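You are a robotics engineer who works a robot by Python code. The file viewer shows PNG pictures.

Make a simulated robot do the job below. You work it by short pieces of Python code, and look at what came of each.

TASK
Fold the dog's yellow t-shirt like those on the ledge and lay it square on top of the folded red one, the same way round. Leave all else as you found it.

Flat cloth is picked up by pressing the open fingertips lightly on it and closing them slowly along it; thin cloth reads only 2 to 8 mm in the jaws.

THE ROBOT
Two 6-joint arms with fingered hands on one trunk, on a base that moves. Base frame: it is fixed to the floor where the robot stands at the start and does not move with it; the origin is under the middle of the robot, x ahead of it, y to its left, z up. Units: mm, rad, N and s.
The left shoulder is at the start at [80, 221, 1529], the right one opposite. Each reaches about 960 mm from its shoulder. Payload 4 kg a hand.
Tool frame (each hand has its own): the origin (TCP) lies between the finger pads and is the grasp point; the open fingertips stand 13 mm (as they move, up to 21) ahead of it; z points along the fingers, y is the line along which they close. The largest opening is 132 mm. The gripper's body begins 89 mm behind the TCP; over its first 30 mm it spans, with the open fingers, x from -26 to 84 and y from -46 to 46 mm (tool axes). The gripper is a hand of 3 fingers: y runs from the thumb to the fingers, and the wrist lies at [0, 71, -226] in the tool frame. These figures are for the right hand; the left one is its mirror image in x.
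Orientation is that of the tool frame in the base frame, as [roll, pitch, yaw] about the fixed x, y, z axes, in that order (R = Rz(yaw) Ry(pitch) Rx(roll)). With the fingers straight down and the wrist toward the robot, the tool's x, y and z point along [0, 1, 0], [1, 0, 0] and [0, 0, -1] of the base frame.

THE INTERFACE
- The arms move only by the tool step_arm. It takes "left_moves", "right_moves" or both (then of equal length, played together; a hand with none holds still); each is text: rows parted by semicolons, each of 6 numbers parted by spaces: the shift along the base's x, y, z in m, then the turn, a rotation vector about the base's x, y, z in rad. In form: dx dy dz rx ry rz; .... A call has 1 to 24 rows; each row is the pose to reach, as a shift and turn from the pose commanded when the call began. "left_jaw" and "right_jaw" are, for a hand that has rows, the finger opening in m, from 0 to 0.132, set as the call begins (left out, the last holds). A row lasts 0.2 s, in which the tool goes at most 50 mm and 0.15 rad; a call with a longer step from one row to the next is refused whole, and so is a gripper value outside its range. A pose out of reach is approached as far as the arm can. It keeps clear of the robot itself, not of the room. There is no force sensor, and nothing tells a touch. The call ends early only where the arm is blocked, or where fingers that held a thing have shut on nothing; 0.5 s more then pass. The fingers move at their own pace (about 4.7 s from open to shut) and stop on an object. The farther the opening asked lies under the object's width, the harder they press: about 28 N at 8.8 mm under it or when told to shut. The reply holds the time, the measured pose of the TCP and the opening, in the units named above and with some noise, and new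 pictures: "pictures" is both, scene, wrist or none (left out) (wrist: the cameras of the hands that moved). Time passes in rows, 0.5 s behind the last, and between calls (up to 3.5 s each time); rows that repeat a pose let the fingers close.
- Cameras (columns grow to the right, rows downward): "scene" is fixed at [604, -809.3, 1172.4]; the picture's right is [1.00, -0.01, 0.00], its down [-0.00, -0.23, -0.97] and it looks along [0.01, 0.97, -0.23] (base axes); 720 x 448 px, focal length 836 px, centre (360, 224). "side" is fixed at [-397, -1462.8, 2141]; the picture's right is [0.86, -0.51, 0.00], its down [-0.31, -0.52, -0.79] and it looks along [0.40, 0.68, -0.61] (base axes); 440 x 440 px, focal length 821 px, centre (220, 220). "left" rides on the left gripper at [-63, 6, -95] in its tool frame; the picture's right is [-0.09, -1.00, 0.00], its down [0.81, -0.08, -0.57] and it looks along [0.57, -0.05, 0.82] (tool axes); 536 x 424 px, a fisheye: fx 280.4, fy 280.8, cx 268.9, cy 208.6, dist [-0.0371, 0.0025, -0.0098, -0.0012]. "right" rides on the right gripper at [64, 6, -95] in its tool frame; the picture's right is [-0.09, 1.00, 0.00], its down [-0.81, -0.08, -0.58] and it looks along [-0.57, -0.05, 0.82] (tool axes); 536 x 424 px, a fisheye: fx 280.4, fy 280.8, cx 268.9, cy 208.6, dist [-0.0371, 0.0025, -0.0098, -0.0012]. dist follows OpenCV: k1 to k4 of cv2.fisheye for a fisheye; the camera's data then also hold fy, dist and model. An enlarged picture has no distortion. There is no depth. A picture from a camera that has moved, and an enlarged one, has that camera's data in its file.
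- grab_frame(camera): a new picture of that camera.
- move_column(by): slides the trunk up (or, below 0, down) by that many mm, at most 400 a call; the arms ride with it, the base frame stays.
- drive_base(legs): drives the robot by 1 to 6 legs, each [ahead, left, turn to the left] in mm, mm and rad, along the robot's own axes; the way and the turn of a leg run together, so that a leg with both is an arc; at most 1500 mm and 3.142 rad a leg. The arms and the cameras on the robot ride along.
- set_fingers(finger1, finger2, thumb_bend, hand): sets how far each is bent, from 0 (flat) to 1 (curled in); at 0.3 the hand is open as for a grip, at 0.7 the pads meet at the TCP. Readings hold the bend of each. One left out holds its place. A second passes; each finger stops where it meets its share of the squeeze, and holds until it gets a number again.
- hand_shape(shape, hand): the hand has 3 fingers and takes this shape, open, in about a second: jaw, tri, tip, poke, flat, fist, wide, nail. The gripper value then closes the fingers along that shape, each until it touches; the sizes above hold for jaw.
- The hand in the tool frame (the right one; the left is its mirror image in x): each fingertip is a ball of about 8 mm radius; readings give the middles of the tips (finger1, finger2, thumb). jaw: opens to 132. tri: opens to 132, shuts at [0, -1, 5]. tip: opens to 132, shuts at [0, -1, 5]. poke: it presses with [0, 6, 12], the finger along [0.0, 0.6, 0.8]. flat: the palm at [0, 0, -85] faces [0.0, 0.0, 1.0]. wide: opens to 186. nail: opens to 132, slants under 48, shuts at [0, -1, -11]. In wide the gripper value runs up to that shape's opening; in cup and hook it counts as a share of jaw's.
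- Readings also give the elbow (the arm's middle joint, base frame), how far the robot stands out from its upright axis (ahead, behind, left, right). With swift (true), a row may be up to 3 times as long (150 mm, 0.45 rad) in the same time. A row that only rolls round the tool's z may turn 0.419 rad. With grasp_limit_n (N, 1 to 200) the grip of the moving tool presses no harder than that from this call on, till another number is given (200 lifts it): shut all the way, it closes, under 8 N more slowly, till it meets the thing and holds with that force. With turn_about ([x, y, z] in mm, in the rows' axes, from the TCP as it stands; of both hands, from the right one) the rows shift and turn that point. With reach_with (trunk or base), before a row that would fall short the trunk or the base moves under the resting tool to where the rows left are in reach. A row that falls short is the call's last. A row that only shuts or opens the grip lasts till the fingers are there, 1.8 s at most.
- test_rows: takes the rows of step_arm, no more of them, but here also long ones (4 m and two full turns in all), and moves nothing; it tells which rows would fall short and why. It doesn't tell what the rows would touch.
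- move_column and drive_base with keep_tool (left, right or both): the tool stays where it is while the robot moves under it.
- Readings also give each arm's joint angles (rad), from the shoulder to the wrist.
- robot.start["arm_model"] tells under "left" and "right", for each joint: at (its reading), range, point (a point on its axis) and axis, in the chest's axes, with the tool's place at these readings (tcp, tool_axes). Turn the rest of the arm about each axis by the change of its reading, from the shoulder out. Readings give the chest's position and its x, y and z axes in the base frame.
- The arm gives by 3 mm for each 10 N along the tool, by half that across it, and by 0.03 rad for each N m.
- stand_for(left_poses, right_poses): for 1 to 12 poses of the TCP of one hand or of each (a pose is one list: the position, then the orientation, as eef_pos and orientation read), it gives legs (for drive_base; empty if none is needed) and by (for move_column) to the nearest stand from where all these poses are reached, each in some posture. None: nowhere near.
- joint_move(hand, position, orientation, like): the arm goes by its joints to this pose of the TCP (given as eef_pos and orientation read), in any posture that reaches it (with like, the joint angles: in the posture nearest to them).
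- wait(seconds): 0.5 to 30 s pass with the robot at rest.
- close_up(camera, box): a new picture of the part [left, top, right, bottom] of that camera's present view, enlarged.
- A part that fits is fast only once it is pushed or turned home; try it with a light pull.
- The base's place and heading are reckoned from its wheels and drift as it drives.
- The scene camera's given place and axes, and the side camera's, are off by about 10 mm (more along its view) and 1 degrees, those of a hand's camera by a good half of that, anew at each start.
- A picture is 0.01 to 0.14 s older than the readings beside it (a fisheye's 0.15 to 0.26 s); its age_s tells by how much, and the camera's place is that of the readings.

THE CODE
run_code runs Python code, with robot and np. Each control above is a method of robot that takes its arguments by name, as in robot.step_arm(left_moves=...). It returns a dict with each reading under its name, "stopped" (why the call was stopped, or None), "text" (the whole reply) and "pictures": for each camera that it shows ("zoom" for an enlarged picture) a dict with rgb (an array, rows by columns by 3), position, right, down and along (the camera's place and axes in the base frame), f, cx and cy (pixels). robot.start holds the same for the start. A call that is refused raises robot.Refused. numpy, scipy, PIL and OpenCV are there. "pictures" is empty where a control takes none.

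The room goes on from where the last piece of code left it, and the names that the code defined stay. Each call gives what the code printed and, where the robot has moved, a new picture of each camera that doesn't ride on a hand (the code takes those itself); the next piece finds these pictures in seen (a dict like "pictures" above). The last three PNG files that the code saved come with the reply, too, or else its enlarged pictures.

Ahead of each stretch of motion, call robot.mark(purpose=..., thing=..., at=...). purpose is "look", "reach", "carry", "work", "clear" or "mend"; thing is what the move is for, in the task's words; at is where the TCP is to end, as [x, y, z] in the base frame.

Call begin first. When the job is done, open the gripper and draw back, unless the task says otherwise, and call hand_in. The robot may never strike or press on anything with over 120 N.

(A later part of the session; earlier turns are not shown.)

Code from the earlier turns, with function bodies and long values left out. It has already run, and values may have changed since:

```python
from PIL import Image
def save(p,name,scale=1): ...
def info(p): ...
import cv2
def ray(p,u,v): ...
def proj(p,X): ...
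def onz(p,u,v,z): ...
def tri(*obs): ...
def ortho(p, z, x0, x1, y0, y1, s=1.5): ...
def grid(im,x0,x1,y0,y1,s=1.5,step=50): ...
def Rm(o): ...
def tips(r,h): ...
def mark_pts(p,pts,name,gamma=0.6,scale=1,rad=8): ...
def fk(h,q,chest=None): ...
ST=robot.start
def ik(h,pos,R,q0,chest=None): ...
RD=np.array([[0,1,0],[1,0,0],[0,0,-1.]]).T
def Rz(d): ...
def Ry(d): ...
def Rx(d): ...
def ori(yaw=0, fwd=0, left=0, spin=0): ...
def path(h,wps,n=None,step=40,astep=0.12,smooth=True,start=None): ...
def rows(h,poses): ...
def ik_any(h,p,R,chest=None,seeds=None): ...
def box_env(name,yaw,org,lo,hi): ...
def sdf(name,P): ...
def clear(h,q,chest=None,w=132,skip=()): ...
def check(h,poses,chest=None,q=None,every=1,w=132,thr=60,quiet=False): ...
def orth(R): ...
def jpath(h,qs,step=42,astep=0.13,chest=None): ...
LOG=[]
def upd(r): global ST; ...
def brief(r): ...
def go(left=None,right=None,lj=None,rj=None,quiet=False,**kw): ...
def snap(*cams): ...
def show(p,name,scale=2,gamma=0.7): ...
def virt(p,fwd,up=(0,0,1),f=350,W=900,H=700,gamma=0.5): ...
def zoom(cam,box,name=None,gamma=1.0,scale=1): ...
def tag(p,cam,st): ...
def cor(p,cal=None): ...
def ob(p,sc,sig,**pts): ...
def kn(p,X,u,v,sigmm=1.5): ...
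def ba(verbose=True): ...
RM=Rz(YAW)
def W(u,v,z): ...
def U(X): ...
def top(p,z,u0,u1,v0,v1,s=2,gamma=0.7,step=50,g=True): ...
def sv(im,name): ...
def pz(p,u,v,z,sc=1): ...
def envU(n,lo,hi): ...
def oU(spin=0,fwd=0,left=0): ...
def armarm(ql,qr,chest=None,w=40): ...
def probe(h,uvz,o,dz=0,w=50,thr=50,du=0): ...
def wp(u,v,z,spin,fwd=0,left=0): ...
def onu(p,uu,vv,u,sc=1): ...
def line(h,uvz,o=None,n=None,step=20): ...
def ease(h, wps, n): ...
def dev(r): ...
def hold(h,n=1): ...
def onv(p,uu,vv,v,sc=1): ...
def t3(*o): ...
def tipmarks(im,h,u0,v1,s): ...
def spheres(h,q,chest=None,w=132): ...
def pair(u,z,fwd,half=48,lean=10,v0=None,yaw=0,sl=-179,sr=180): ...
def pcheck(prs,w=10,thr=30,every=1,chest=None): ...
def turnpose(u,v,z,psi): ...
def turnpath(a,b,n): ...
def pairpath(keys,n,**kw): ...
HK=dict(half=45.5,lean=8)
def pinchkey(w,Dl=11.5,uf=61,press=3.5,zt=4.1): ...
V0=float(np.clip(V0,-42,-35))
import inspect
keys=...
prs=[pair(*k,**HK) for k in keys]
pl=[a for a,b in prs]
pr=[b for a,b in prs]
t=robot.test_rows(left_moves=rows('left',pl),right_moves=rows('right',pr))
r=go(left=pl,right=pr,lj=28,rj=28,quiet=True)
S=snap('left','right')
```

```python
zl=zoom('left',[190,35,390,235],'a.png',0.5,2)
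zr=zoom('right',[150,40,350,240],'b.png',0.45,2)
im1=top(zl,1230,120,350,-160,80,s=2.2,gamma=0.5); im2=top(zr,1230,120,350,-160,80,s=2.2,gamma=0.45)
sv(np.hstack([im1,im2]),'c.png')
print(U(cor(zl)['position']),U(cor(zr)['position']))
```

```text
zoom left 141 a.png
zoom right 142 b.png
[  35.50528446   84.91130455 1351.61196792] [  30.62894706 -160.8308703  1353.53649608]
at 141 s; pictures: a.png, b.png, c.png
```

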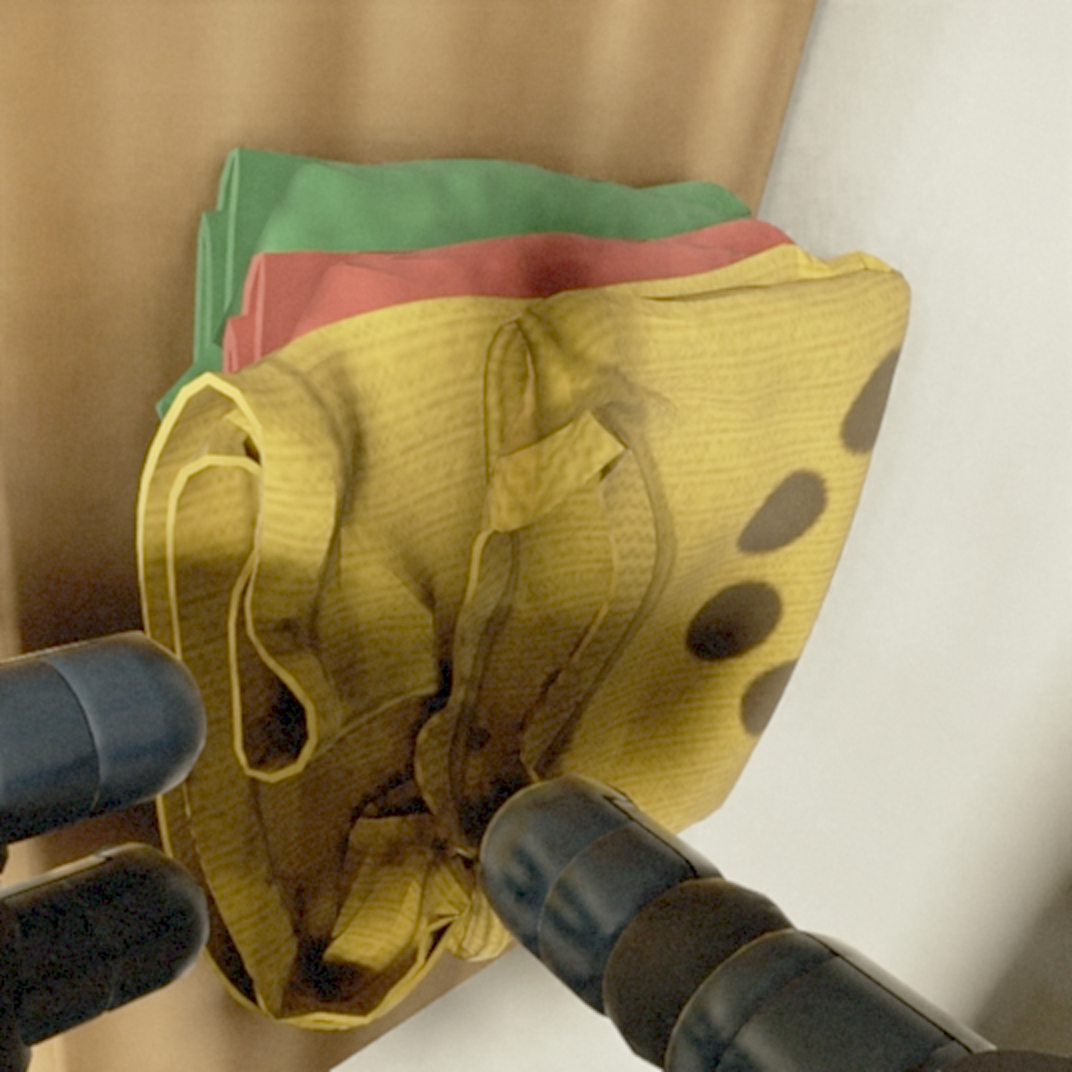

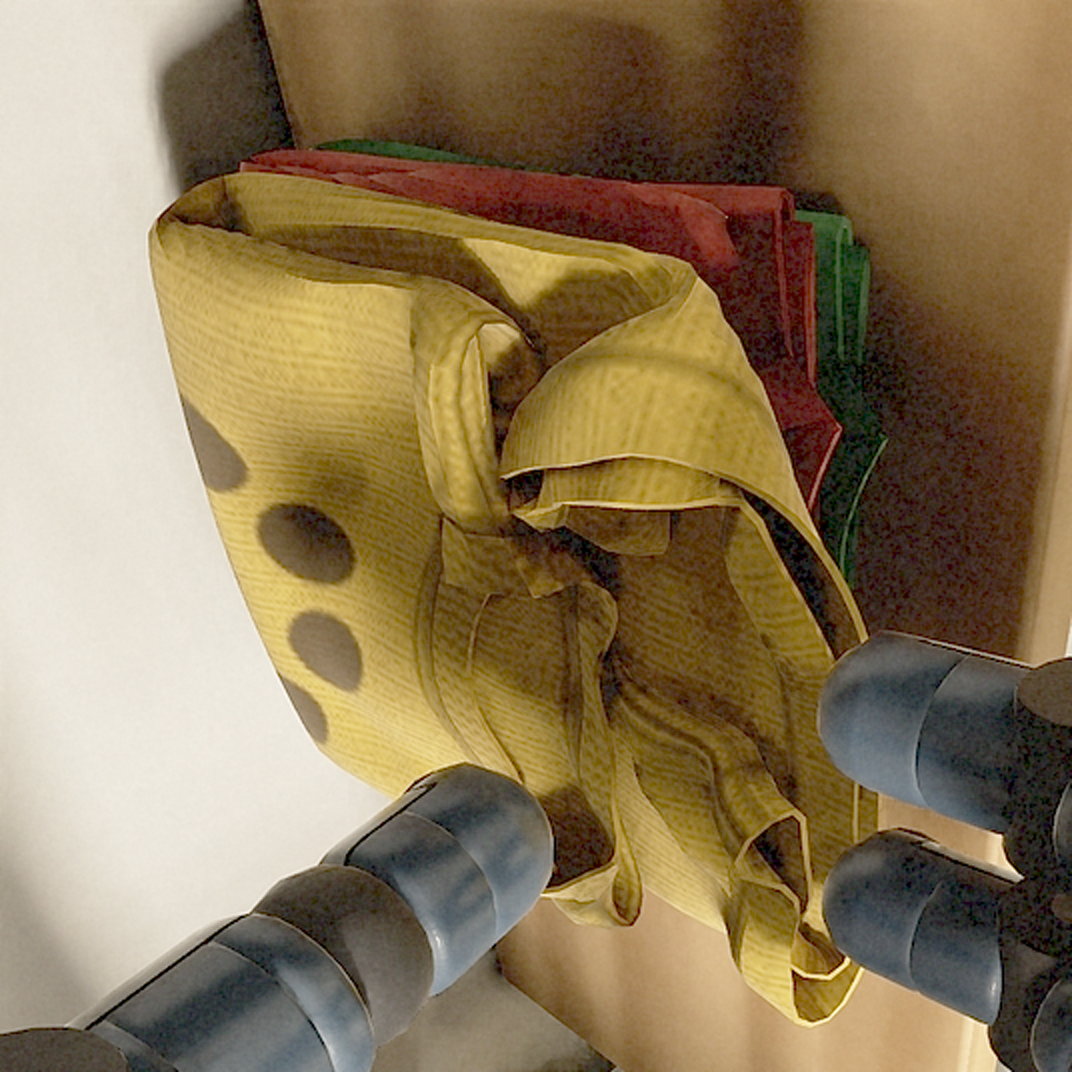

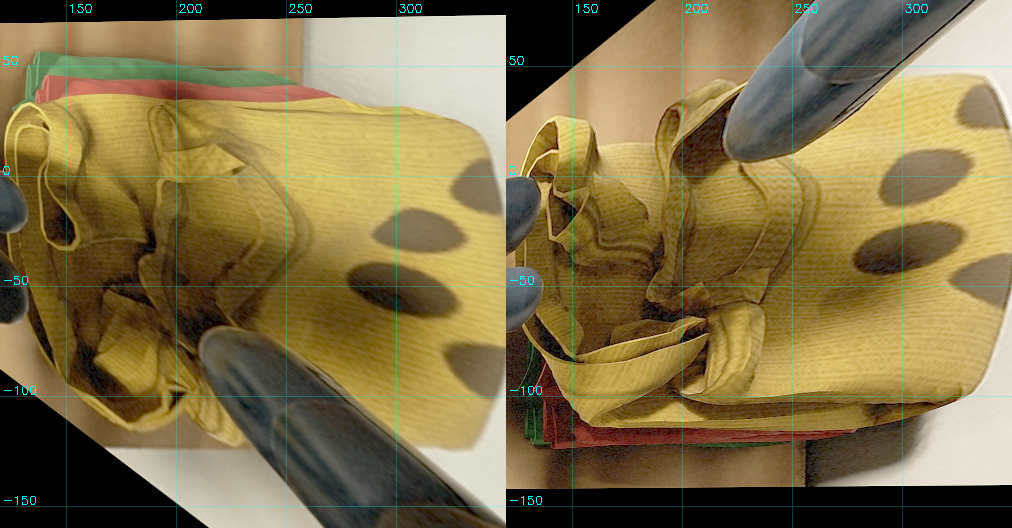

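```python
def ep(pa,x,y,pb,name,sc=2,zs=range(1190,1290,10)):
    return [(z,(proj(cor(pb),np.array([onz(cor(pa),(x+.5)/sc-.5,(y+.5)/sc-.5,z)]))[0]*sc).round()) for z in zs]
P={'toe2':((783,510),(325,650)),'toe3':((733,622),(306,543)),
   'colL_tip':((598,405),(548,893)),'colL_b':((493,528),(612,862)),'shL':((515,320),(628,922)),
   'hemL_top':((208,375),(812,1024)),'hemL_loop':((270,778),(800,815)),'neckfront':((672,555),(420,660)),'colR':((420,740),(612,600)),'hemRtop':((445,925),(503,475))}
for k,(a,b) in P.items(): print(k,t3((zl,*a,2),(zr,*b,2)))
print([(p['id'],p['cam']) for p in LOG if 'id' in p][:60])
```

```text
toe2 (array([ 284.2,  -14.4, 1241. ]), [0.4, 0.4])
toe3 (array([ 282.4,  -41.8, 1238.5]), [0.1, 0.1])
colL_tip (array([ 206.3,   20.7, 1240.6]), [1.4, 1.4])
colL_b (array([ 187.1,    3.5, 1236.9]), [0.3, 0.3])
shL (array([ 194.9,   31.7, 1228.9]), [0.5, 0.5])
hemL_top (array([ 140.2,   30.6, 1224.8]), [2.0, 2.0])
hemL_loop (array([ 141.5,  -29.1, 1232.1]), [2.0, 2.0])
neckfront (array([ 253. ,  -19.4, 1233.8]), [0.2, 0.2])
colR (array([ 194.2,  -48.5, 1221.8]), [0.3, 0.3])
hemRtop (array([ 188.8,  -82.1, 1242.5]), [2.3, 2.3])
[(0, 'left'), (1, 'scene'), (2, 'side'), (3, 'left'), (4, 'left'), (5, 'left'), (6, 'scene'), (7, 'left'), (8, 'left'), (9, 'right'), (10, 'right'), (11, 'side'), (12, 'left'), (13, 'right'), (14, 'scene'), (15, 'side'), (16, 'scene'), (17, 'scene'), (18, 'scene'), (19, 'left'), (20, 'right'), (21, 'scene'), (22, 'left'), (23, 'right'), (24, 'scene'), (25, 'side'), (26, 'left'), (27, 'right'), (28, 'side'), (29, 'left'), (30, 'right'), (31, 'side'), (32, 'left'), (33, 'right'), (34, 'side'), (35, 'left'), (36, 'right'), (37, 'scene'), (38, 'scene'), (39, 'left'), (40, 'right'), (41, 'left'), (42, 'right'), (43, 'side'), (44, 'left'),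 (45, 'right'), (46, 'scene'), (47, 'scene'), (48, 'scene'), (49, 'left'), (50, 'left'), (51, 'right'), (52, 'side'), (53, 'left'), (54, 'right'), (55, 'side'), (56, 'scene'), (57, 'left'), (58, 'right'), (59, 'side')]
at 141 s; pictures: none, as the robot has not moved
```

```python
for p in LOG:
    if p.get('cam') in('left','right'):
        c=U(p['position'])
        if c[2]>1280: print(p['id'],p['cam'],c.round(),np.asarray(p['rgb']).shape,round(p['f']))
```

```text
3 left [  -3.   20. 1393.] (424, 536, 3) 280
4 left [  -3.   20. 1393.] (536, 536, 3) 802
5 left [  -3.   20. 1393.] (536, 536, 3) 601
7 left [  -3.   20. 1393.] (536, 536, 3) 962
8 left [  -3.   20. 1393.] (536, 536, 3) 1179
124 left [  33.   84. 1379.] (424, 536, 3) 280
125 right [  33. -158. 1383.] (424, 536, 3) 280
126 left [ 163.   85. 1325.] (424, 536, 3) 280
127 right [ 162. -157. 1327.] (424, 536, 3) 280
128 left [ 163.   85. 1325.] (424, 536, 3) 280
129 right [ 162. -157. 1327.] (424, 536, 3) 280
131 left [ 142.   85. 1293.] (424, 536, 3) 280
132 right [ 142. -157. 1297.] (424, 536, 3) 280
133 left [ 142.   85. 1293.] (536, 536, 3) 595
134 right [ 142. -157. 1297.] (536, 536, 3) 596
135 left [ 135.   86. 1286.] (424, 536, 3) 280
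136 right [ 135. -157. 1289.] (424, 536, 3) 280
137 left [ 135.   86. 1286.] (536, 536, 3) 338
138 right [ 135. -157. 1289.] (536, 536, 3) 334
139 left [  36.   86. 1342.] (424, 536, 3) 280
140 right [  36. -157. 1345.] (424, 536, 3) 280
141 left [  36.   86. 1342.] (536, 536, 3) 595
142 right [  36. -157. 1345.] (536, 536, 3) 603
at 141 s; pictures: none, as the robot has not moved
```

```python
show(LOG[7],'a.png',2,0.6)
im1=top(LOG[7],1208,120,350,-160,80,s=2.2,gamma=0.5); im2=top(LOG[141],1236,120,350,-160,80,s=2.2,gamma=0.5)
sv(np.hstack([im1,im2]),'b.png')
ids=[p['id'] for p in LOG[100:126] if p.get('cam') in('left','right')]
print([(p['id'],p['cam'],U(p['position']).round().tolist(),round(p['f'])) for p in LOG[100:126]])
ims=[cv2.resize((255*(np.asarray(LOG[i]['rgb'])/255.)**0.6).astype('uint8'),(402,318)) for i in ids[-12:]]
while len(ims)%3: ims.append(ims[0]*0)
Image.fromarray(np.vstack([np.hstack(ims[i:i+3]) for i in range(0,len(ims),3)])).save('c.png'); print(ids[-12:])
```

```text
[(100, 'right', [102.0, -158.0, 968.0], 513), (101, 'scene', [209.0, -754.0, 1172.0], 3745), (102, 'left', [96.0, 80.0, 966.0], 601), (103, 'right', [95.0, -158.0, 967.0], 601), (104, 'scene', [209.0, -754.0, 1172.0], 6809), (105, 'left', [96.0, 80.0, 966.0], 1376), (106, 'right', [95.0, -158.0, 967.0], 1378), (107, 'left', [96.0, 80.0, 966.0], 1387), (108, 'right', [95.0, -158.0, 967.0], 1390), (109, 'scene', [209.0, -754.0, 1172.0], 2315), (110, 'left', [76.0, 80.0, 996.0], 526), (111, 'right', [76.0, -159.0, 997.0], 528), (112, 'scene', [209.0, -754.0, 1172.0], 4406), (113, 'left', [101.0, 83.0, 965.0], 615), (114, 'right', [101.0, -158.0, 966.0], 618), (115, 'scene', [209.0, -754.0, 1172.0], 4406), (116, 'left', [101.0, 84.0, 960.0], 640), (117, 'right', [101.0, -158.0, 960.0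], 642), (118, 'scene', [209.0, -754.0, 1172.0], 2341), (119, 'left', [54.0, 84.0, 1030.0], 446), (120, 'right', [55.0, -158.0, 1031.0], 447), (121, 'scene', [209.0, -754.0, 1172.0], 1338), (122, 'left', [-24.0, 84.0, 1155.0], 280), (123, 'right', [-24.0, -158.0, 1158.0], 280), (124, 'left', [33.0, 84.0, 1379.0], 280), (125, 'right', [33.0, -158.0, 1383.0], 280)]
[110, 111, 113, 114, 116, 117, 119, 120, 122, 123, 124, 125]
at 141 s; pictures: a.png, b.png, c.png
```

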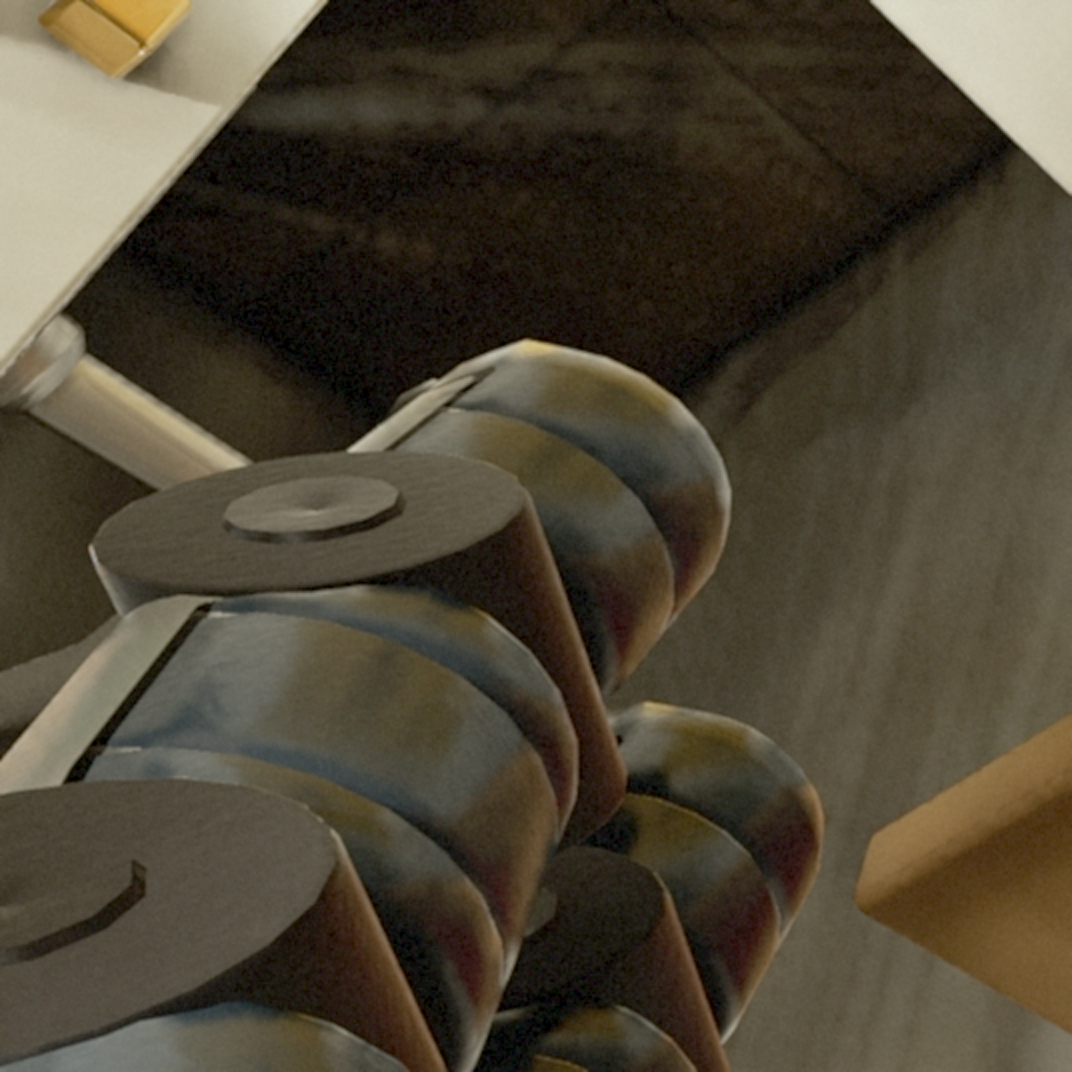

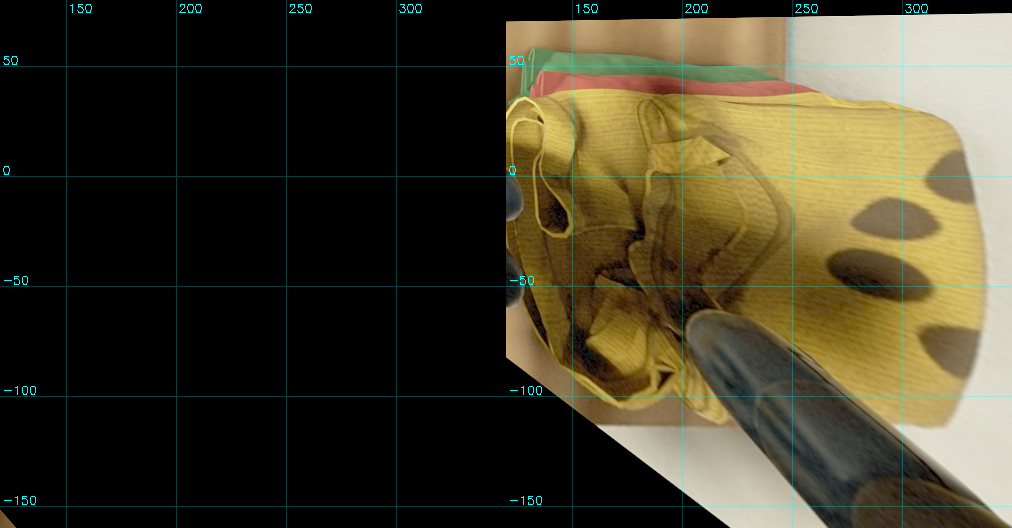

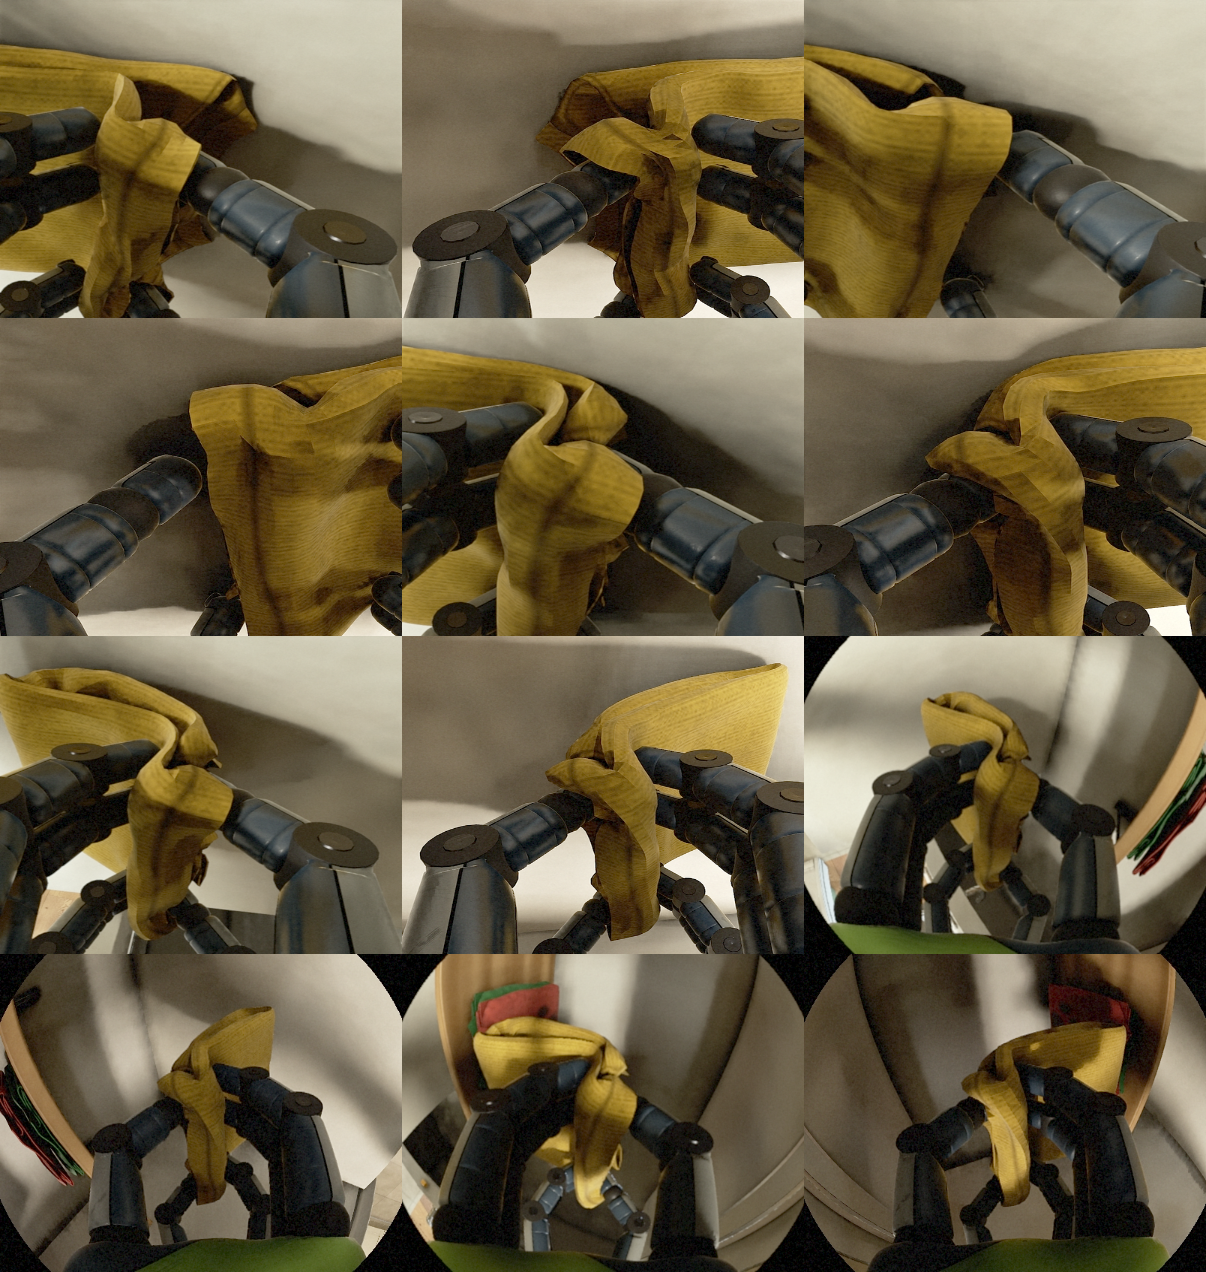

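```python
show(LOG[4],'a.png',2,0.6)
im1=top(LOG[4],1208,120,350,-160,80,s=2.2,gamma=0.5); im2=top(LOG[5],1208,120,350,-160,80,s=2.2,gamma=0.5)
sv(np.hstack([im1,im2]),'b.png')
ims=[cv2.resize((255*(np.asarray(LOG[i]['rgb'])/255.)**0.6).astype('uint8'),(536,536)) for i in (141,142)]
zl2=zoom('left',[205,75,325,235],None); zr2=zoom('right',[205,60,325,235],None)
Image.fromarray(np.hstack([cv2.resize((255*(np.asarray(p['rgb'])/255.)**0.42).astype('uint8'),(800,800),interpolation=cv2.INTER_CUBIC) for p in (zl2,zr2)])).save('c.png')
```

```text
zoom left 143 None
zoom right 144 None
at 141 s; pictures: a.png, b.png, c.png
```

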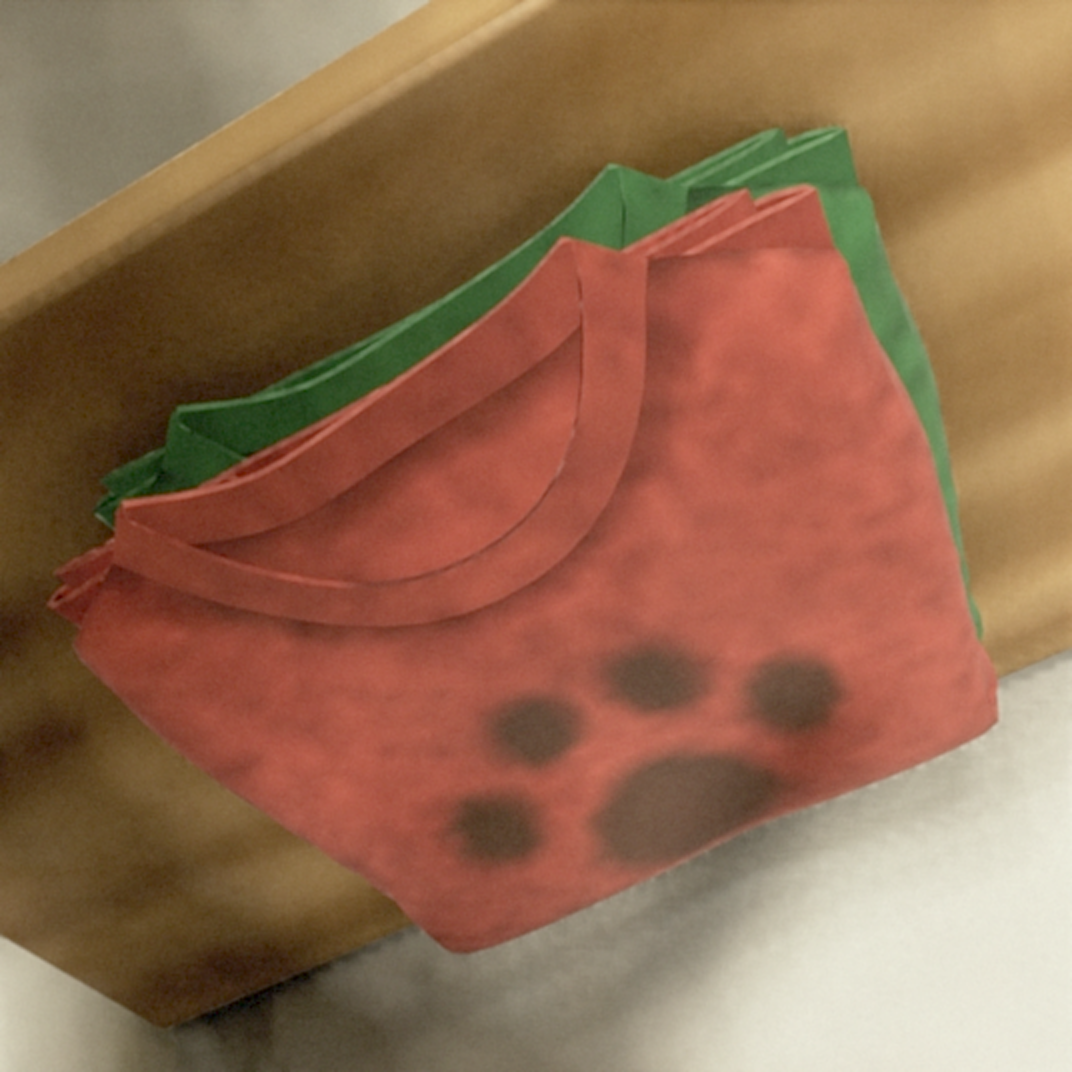

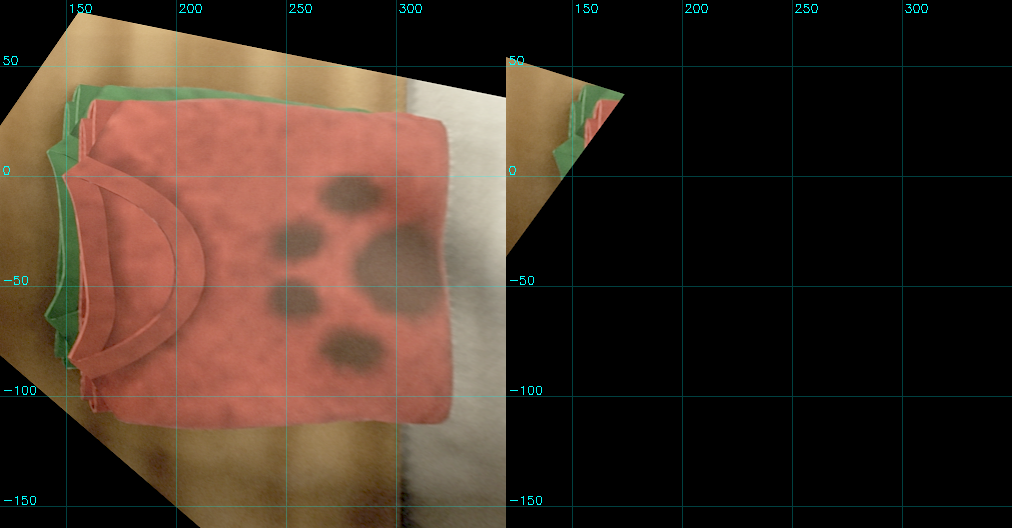

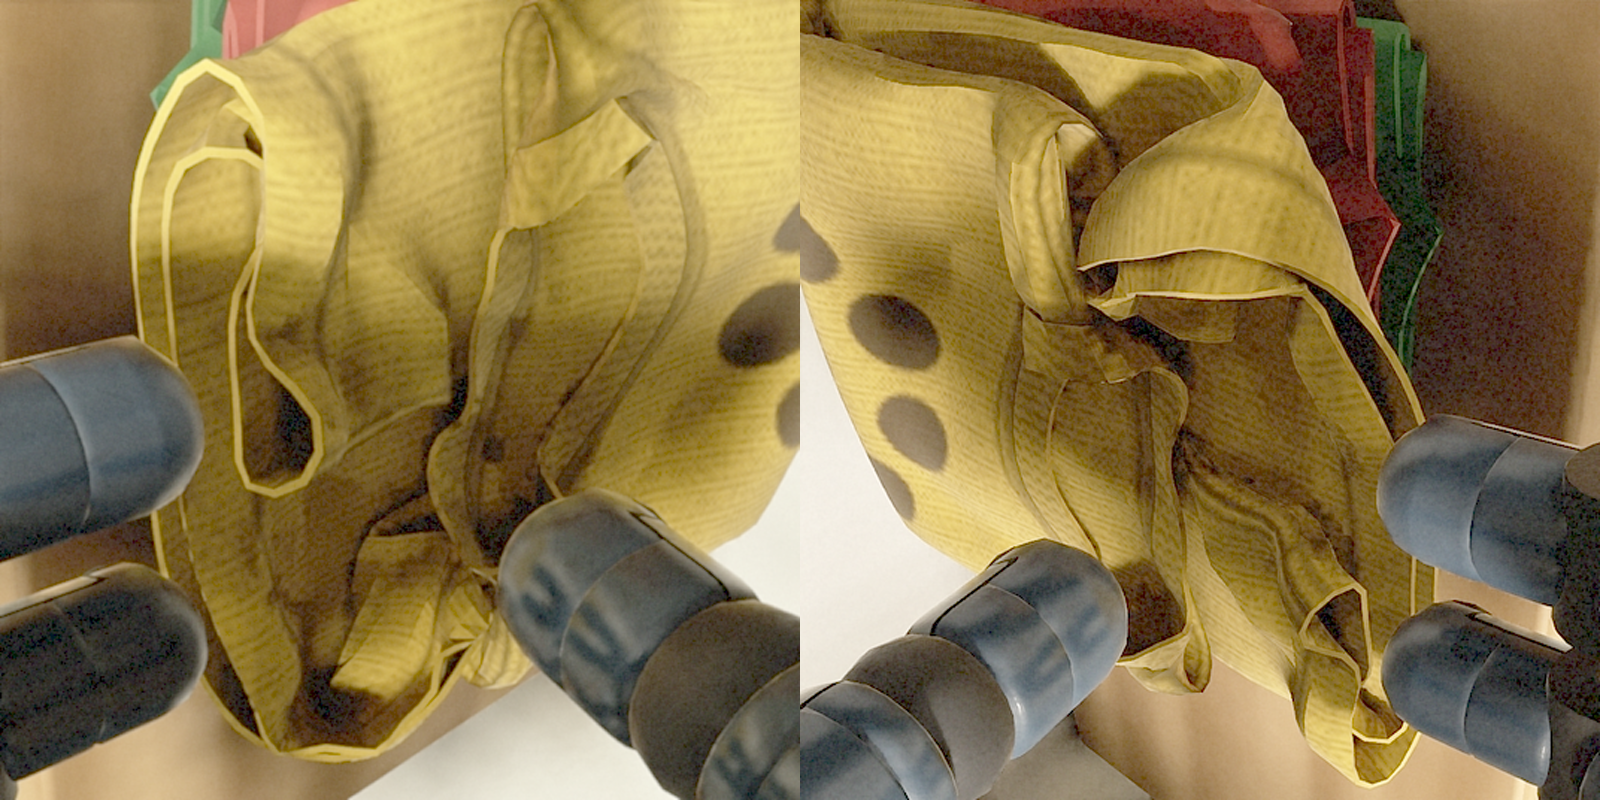

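```python
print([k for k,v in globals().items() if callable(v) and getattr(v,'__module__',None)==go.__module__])
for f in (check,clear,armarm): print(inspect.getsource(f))
print([ (j['range']) for j in robot.start['arm_model']['left']['joints']] if 'joints' in robot.start['arm_model']['left'] else robot.start['arm_model']['left'])
# epipolar overlay: points in right picture -> lines in left picture
ptsR={'A':(503,475),'B':(690,265),'C':(700,470),'D':(530,520),'E':(665,550),'F':(490,322),'G':(415,300),'H':(470,530),'I':(860,630),'J':(735,500)}
a=np.ascontiguousarray(cv2.resize((255*(np.asarray(zl2['rgb'])/255.)**0.42).astype('uint8'),None,fx=2,fy=2,interpolation=cv2.INTER_CUBIC))
for k,(x,y) in ptsR.items():
    Xs=[onz(cor(zr),(x+.5)/2-.5,(y+.5)/2-.5,z) for z in range(1210,1271,10)]
    uv=(proj(cor(zl2),np.array(Xs))+.5)*2-.5
    for i,q in enumerate(uv):
        cv2.circle(a,(int(q[0]),int(q[1])),2,(255,0,0) if i%2 else (0,0,255),-1)
    cv2.putText(a,k,(int(uv[0][0])+4,int(uv[0][1])),0,0.6,(0,255,255),2)
    print(k,[U(X).round().tolist() for X in Xs[::2]])
Image.fromarray(a).save('a.png')
```

```text
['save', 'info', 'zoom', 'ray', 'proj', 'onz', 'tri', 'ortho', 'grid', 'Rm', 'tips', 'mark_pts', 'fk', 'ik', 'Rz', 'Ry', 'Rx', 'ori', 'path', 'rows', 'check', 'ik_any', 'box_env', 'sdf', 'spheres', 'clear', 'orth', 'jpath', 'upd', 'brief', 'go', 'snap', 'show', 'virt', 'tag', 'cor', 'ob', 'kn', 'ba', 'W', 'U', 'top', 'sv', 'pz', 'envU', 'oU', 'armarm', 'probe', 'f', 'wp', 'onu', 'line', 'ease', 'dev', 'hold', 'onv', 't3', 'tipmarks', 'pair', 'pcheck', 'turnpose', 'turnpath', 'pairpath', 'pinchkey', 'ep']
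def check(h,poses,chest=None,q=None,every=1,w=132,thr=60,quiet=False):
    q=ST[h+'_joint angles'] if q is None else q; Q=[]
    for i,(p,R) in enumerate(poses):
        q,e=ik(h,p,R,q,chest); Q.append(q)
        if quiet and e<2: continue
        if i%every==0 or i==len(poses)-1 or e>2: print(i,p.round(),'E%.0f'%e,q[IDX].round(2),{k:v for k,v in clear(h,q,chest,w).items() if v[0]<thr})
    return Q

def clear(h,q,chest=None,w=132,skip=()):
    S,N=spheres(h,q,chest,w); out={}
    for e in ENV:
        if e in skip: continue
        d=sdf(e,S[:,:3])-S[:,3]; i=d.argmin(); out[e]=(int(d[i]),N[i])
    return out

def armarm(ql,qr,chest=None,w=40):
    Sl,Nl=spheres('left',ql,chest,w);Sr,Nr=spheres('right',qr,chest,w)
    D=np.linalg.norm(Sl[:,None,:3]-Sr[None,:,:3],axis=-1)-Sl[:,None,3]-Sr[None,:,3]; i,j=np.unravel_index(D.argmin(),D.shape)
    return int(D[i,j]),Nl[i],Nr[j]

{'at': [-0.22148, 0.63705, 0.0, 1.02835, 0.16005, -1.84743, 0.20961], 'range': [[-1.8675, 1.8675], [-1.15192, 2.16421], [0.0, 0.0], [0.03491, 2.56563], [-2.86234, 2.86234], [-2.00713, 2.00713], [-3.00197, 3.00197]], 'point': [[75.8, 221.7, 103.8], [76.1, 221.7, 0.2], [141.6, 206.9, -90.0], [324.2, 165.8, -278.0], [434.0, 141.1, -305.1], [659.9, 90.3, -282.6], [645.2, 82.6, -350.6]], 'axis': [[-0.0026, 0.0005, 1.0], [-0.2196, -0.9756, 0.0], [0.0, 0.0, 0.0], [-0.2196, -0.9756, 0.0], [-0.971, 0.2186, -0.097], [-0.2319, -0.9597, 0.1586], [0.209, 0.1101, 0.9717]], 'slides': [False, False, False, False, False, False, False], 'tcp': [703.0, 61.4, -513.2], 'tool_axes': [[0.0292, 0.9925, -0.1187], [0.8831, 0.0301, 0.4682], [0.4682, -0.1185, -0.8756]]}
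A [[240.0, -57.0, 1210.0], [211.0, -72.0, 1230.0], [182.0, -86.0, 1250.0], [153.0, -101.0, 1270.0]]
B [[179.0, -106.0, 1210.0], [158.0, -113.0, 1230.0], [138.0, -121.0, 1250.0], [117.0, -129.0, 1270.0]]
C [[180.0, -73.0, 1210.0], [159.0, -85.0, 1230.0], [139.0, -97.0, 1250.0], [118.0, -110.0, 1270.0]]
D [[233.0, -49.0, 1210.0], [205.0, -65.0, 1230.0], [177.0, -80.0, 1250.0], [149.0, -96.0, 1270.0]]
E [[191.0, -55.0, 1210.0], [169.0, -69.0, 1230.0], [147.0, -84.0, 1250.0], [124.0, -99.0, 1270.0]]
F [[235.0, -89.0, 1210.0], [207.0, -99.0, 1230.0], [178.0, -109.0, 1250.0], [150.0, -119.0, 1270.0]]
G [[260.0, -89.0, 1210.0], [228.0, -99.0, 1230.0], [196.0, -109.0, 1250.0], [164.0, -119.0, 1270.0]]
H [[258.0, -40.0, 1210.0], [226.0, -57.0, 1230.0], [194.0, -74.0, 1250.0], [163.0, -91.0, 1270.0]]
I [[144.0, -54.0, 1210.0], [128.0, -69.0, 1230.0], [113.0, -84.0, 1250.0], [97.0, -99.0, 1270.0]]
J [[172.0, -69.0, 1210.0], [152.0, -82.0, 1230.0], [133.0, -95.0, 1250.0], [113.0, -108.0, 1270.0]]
at 141 s; pictures: a.png
```

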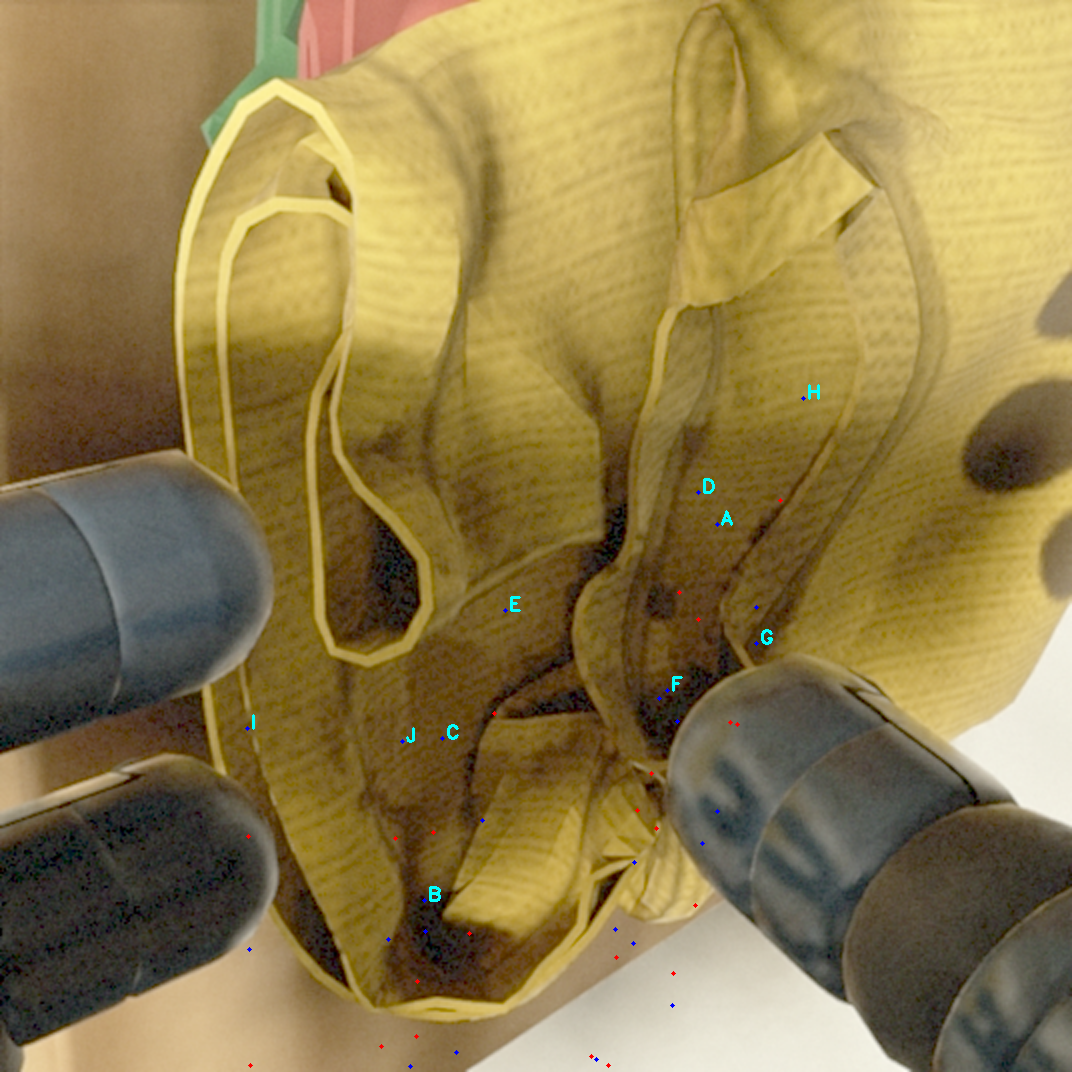

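```python
def Rh(h,fwd,lean=8,yaw=0):
    return RM@Rz(yaw)@Ry(-fwd)@(Rx(-lean)@Rz(-179) if h=='left' else Rx(lean)@Rz(180))@RD
TH={'left':np.array([0,-67,6.]),'right':np.array([0,-67,6.])}
def th(h,u,v,z,fwd=22,lean=8,t=None):
    R=Rh(h,fwd,lean); return (W(u,v,z)-R@(TH[h] if t is None else np.array(t)),R)
def tipsU(h,r=None):
    r=ST if r is None else r
    R=Rm(r[h+'_orientation']); return [U(np.array(r[h+'_eef_pos'])+R@np.array(t)).round(1).tolist() for t in r[h+'_fingertips']]
print(tipsU('left'),tipsU('right'))
prs=[(th('left',240,16,1275),th('right',203,-78,1275)),(th('left',240,16,1275),th('right',201,-78,1252)),(th('left',240,16,1275),th('right',140,-84,1228)),(th('left',240,16,1238),th('right',243,-82,1238)),(th('left',165,16,1232),th('right',165,-82,1232))]
pcheck(prs,w=116,thr=45)
for a,b in prs: print(U(a[0]).round(),U(a[0]+a[1]@np.array([0,66,6])).round(),U(b[0]+b[1]@np.array([0,66,6])).round())
```

```text
[[92.3, 21.4, 1269.4], [90.3, -3.7, 1271.3], [120.5, 9.5, 1304.2]] [[91.0, -92.3, 1268.6], [88.6, -68.1, 1271.9], [120.9, -80.6, 1303.5]]
0 [ 176.   16. 1256.] [-0.4   0.74  1.67 -0.1  -1.33 -2.91] [-0.19  0.56  2.05 -0.23 -1.54 -2.86] (32, 'clip', 'clip') {'pile': (22, 'finger'), 'cab': (9, 'wrist5')} {'cab': (32, 'wrist5')}
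1 [ 176.   16. 1256.] [-0.4   0.74  1.67 -0.1  -1.33 -2.91] [-0.2   0.51  2.05 -0.23 -1.48 -2.85] (37, 'clip', 'clip') {'pile': (22, 'finger'), 'cab': (9, 'wrist5')} {'pile': (31, 'finger')}
2 [ 176.   16. 1256.] [-0.4   0.74  1.67 -0.1  -1.33 -2.91] [-0.24  0.35  2.24 -0.27 -1.52 -2.83] (73, 'finger', 'finger') {'pile': (22, 'finger'), 'cab': (9, 'wrist5')} {'pile': (8, 'finger')}
3 [ 176.   16. 1219.] [-0.4   0.68  1.66 -0.1  -1.25 -2.91] [-0.15  0.55  1.91 -0.2  -1.38 -2.85] (24, 'clip', 'clip') {'ledge': (10, 'finger'), 'pile': (17, 'finger'), 'cab': (44, 'wrist5')} {'ledge': (8, 'finger'), 'pile': (17, 'finger'), 'cab': (44, 'wrist5')}
4 [ 101.   16. 1213.] [-0.44  0.52  1.94 -0.13 -1.38 -2.9 ] [-0.22  0.4   2.16 -0.26 -1.49 -2.84] (24, 'clip', 'clip') {'pile': (11, 'finger')} {'pile': (11, 'finger')}
[ 176.   16. 1256.] [ 117.   14. 1225.] [  80.  -78. 1225.]
[ 176.   16. 1256.] [ 117.   14. 1225.] [  78.  -78. 1202.]
[ 176.   16. 1256.] [ 117.   14. 1225.] [  17.  -84. 1178.]
[ 176.   16. 1219.] [ 117.   14. 1188.] [ 120.  -82. 1188.]
[ 101.   16. 1213.] [  42.   14. 1182.] [  42.  -82. 1182.]
at 141 s; pictures: none, as the robot has not moved
```

```python
TH={'left':np.array([0,-70,6.]),'right':np.array([0,-70,6.])}
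pl=path('left',[th('left',212,15,1290,30),th('left',236,16,1261,22)],n=16)
pr=path('right',[th('right',190,-79,1296,30),th('right',204,-78,1266,22)],n=16)
pcheck(list(zip(pl,pr)),w=122,every=3,thr=40)
t=robot.test_rows(left_moves=rows('left',pl),right_moves=rows('right',pr)); print(t['text'][:100])
assert t['text'].startswith('every row')
robot.mark(purpose='mend',thing="yellow t-shirt's raised hem corner and slipped top half",at=[float(x) for x in pr[-1][0]])
r=go(left=pl,right=pr,lj=122,rj=122,quiet=True); dev(r); print(tipsU('left'),tipsU('right'))
S=snap('left','right')
show(S['left'],'a.png',2,0.55); show(S['right'],'b.png',2,0.5)
```

```text
0 [ 106.   10. 1288.] [-0.48  0.43  2.12 -0.23 -1.06 -2.9 ] [-0.29  0.32  2.32 -0.4  -1.18 -2.85] (17, 'clip', 'clip') {} {}
3 [ 119.   12. 1281.] [-0.46  0.49  2.05 -0.2  -1.13 -2.91] [-0.27  0.37  2.28 -0.36 -1.27 -2.87] (19, 'clip', 'clip') {} {}
6 [ 132.   13. 1272.] [-0.45  0.54  1.97 -0.17 -1.19 -2.91] [-0.25  0.42  2.23 -0.33 -1.35 -2.87] (21, 'clip', 'clip') {} {}
9 [ 145.   14. 1263.] [-0.43  0.6   1.89 -0.14 -1.24 -2.91] [-0.23  0.46  2.18 -0.29 -1.41 -2.87] (24, 'clip', 'clip') {} {}
12 [ 157.   15. 1253.] [-0.42  0.65  1.79 -0.12 -1.28 -2.91] [-0.21  0.5   2.12 -0.26 -1.47 -2.87] (27, 'clip', 'clip') {'pile': (39, 'finger')} {}
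15 [ 169.   16. 1240.] [-0.41  0.7   1.69 -0.1  -1.31 -2.91] [-0.2   0.53  2.05 -0.23 -1.51 -2.86] (29, 'clip', 'clip') {'ledge': (33, 'finger'), 'pile': (29, 'finger'), 'cab': (26, 'wrist5')} {}
every row is in reach
left fingertips at the last pose, as now bent (base frame): [[693.0, -32.0, 12
left U [ 169.3   16.  1239.7] dev [ 0.5  0.3 -0.7] w 121.5 [[-12.0, 69.5, 6.0], [11.8, 69.3, 5.4], [-0.6, -70.1, 3.9]] [0.33, 0.33, 0.33]
right U [ 136.4  -78.5 1245.5] dev [-0.4  0.4  0.2] w 121.8 [[11.7, 69.0, 5.8], [-11.1, 70.0, 4.3], [0.0, -69.7, 4.0]] [0.33, 0.33, 0.33]
[[107.4, 25.8, 1206.8], [106.5, 2.3, 1210.7], [235.9, 17.3, 1262.0]] [[75.3, -89.3, 1212.7], [72.6, -66.9, 1216.7], [202.5, -78.0, 1268.0]]
snap left 145
snap right 146
at 144 s; pictures: scene, side, a.png, b.png
```

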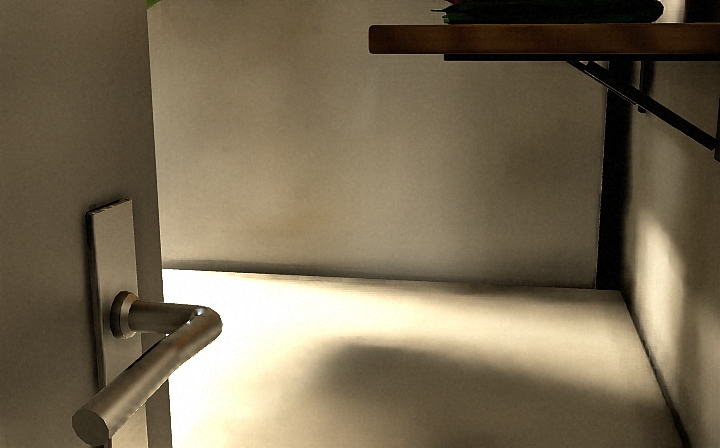

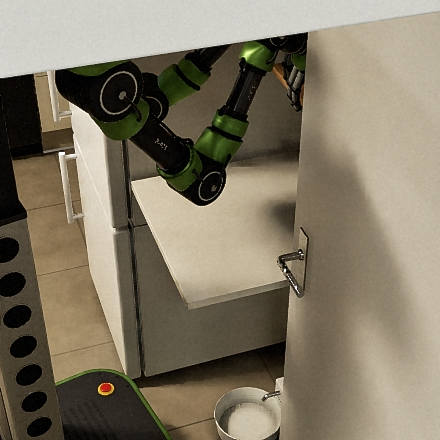

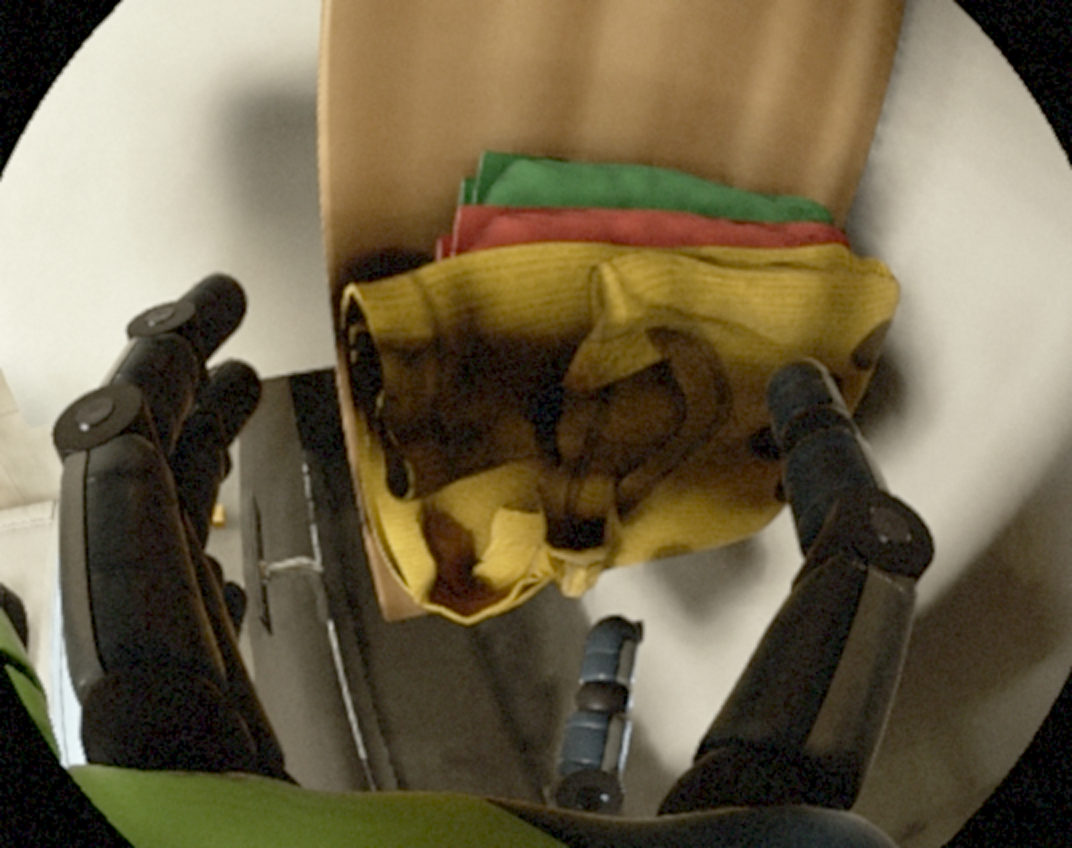

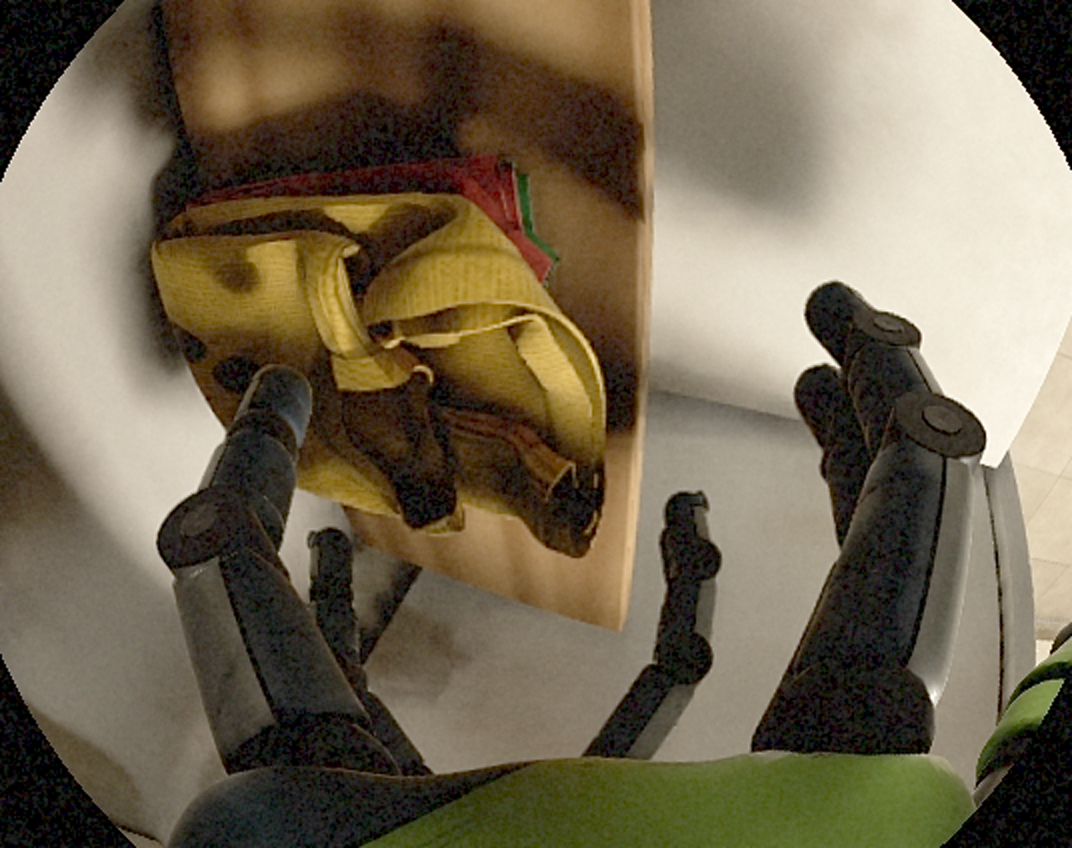

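```python
TH={'left':np.array([0,-70,4.]),'right':np.array([0,-70,4.])}
zl=zoom('left',[160,110,380,330],'a.png',0.45,2)
zr=zoom('right',[120,80,320,280],'b.png',0.45,2)
print(U(cor(zl)['position']),U(cor(zr)['position']))
```

```text
zoom left 147 a.png
zoom right 148 b.png
[ 135.16898808   90.91926662 1324.4765792 ] [  98.01589034 -158.51360793 1333.36394115]
at 144 s; pictures: a.png, b.png
```

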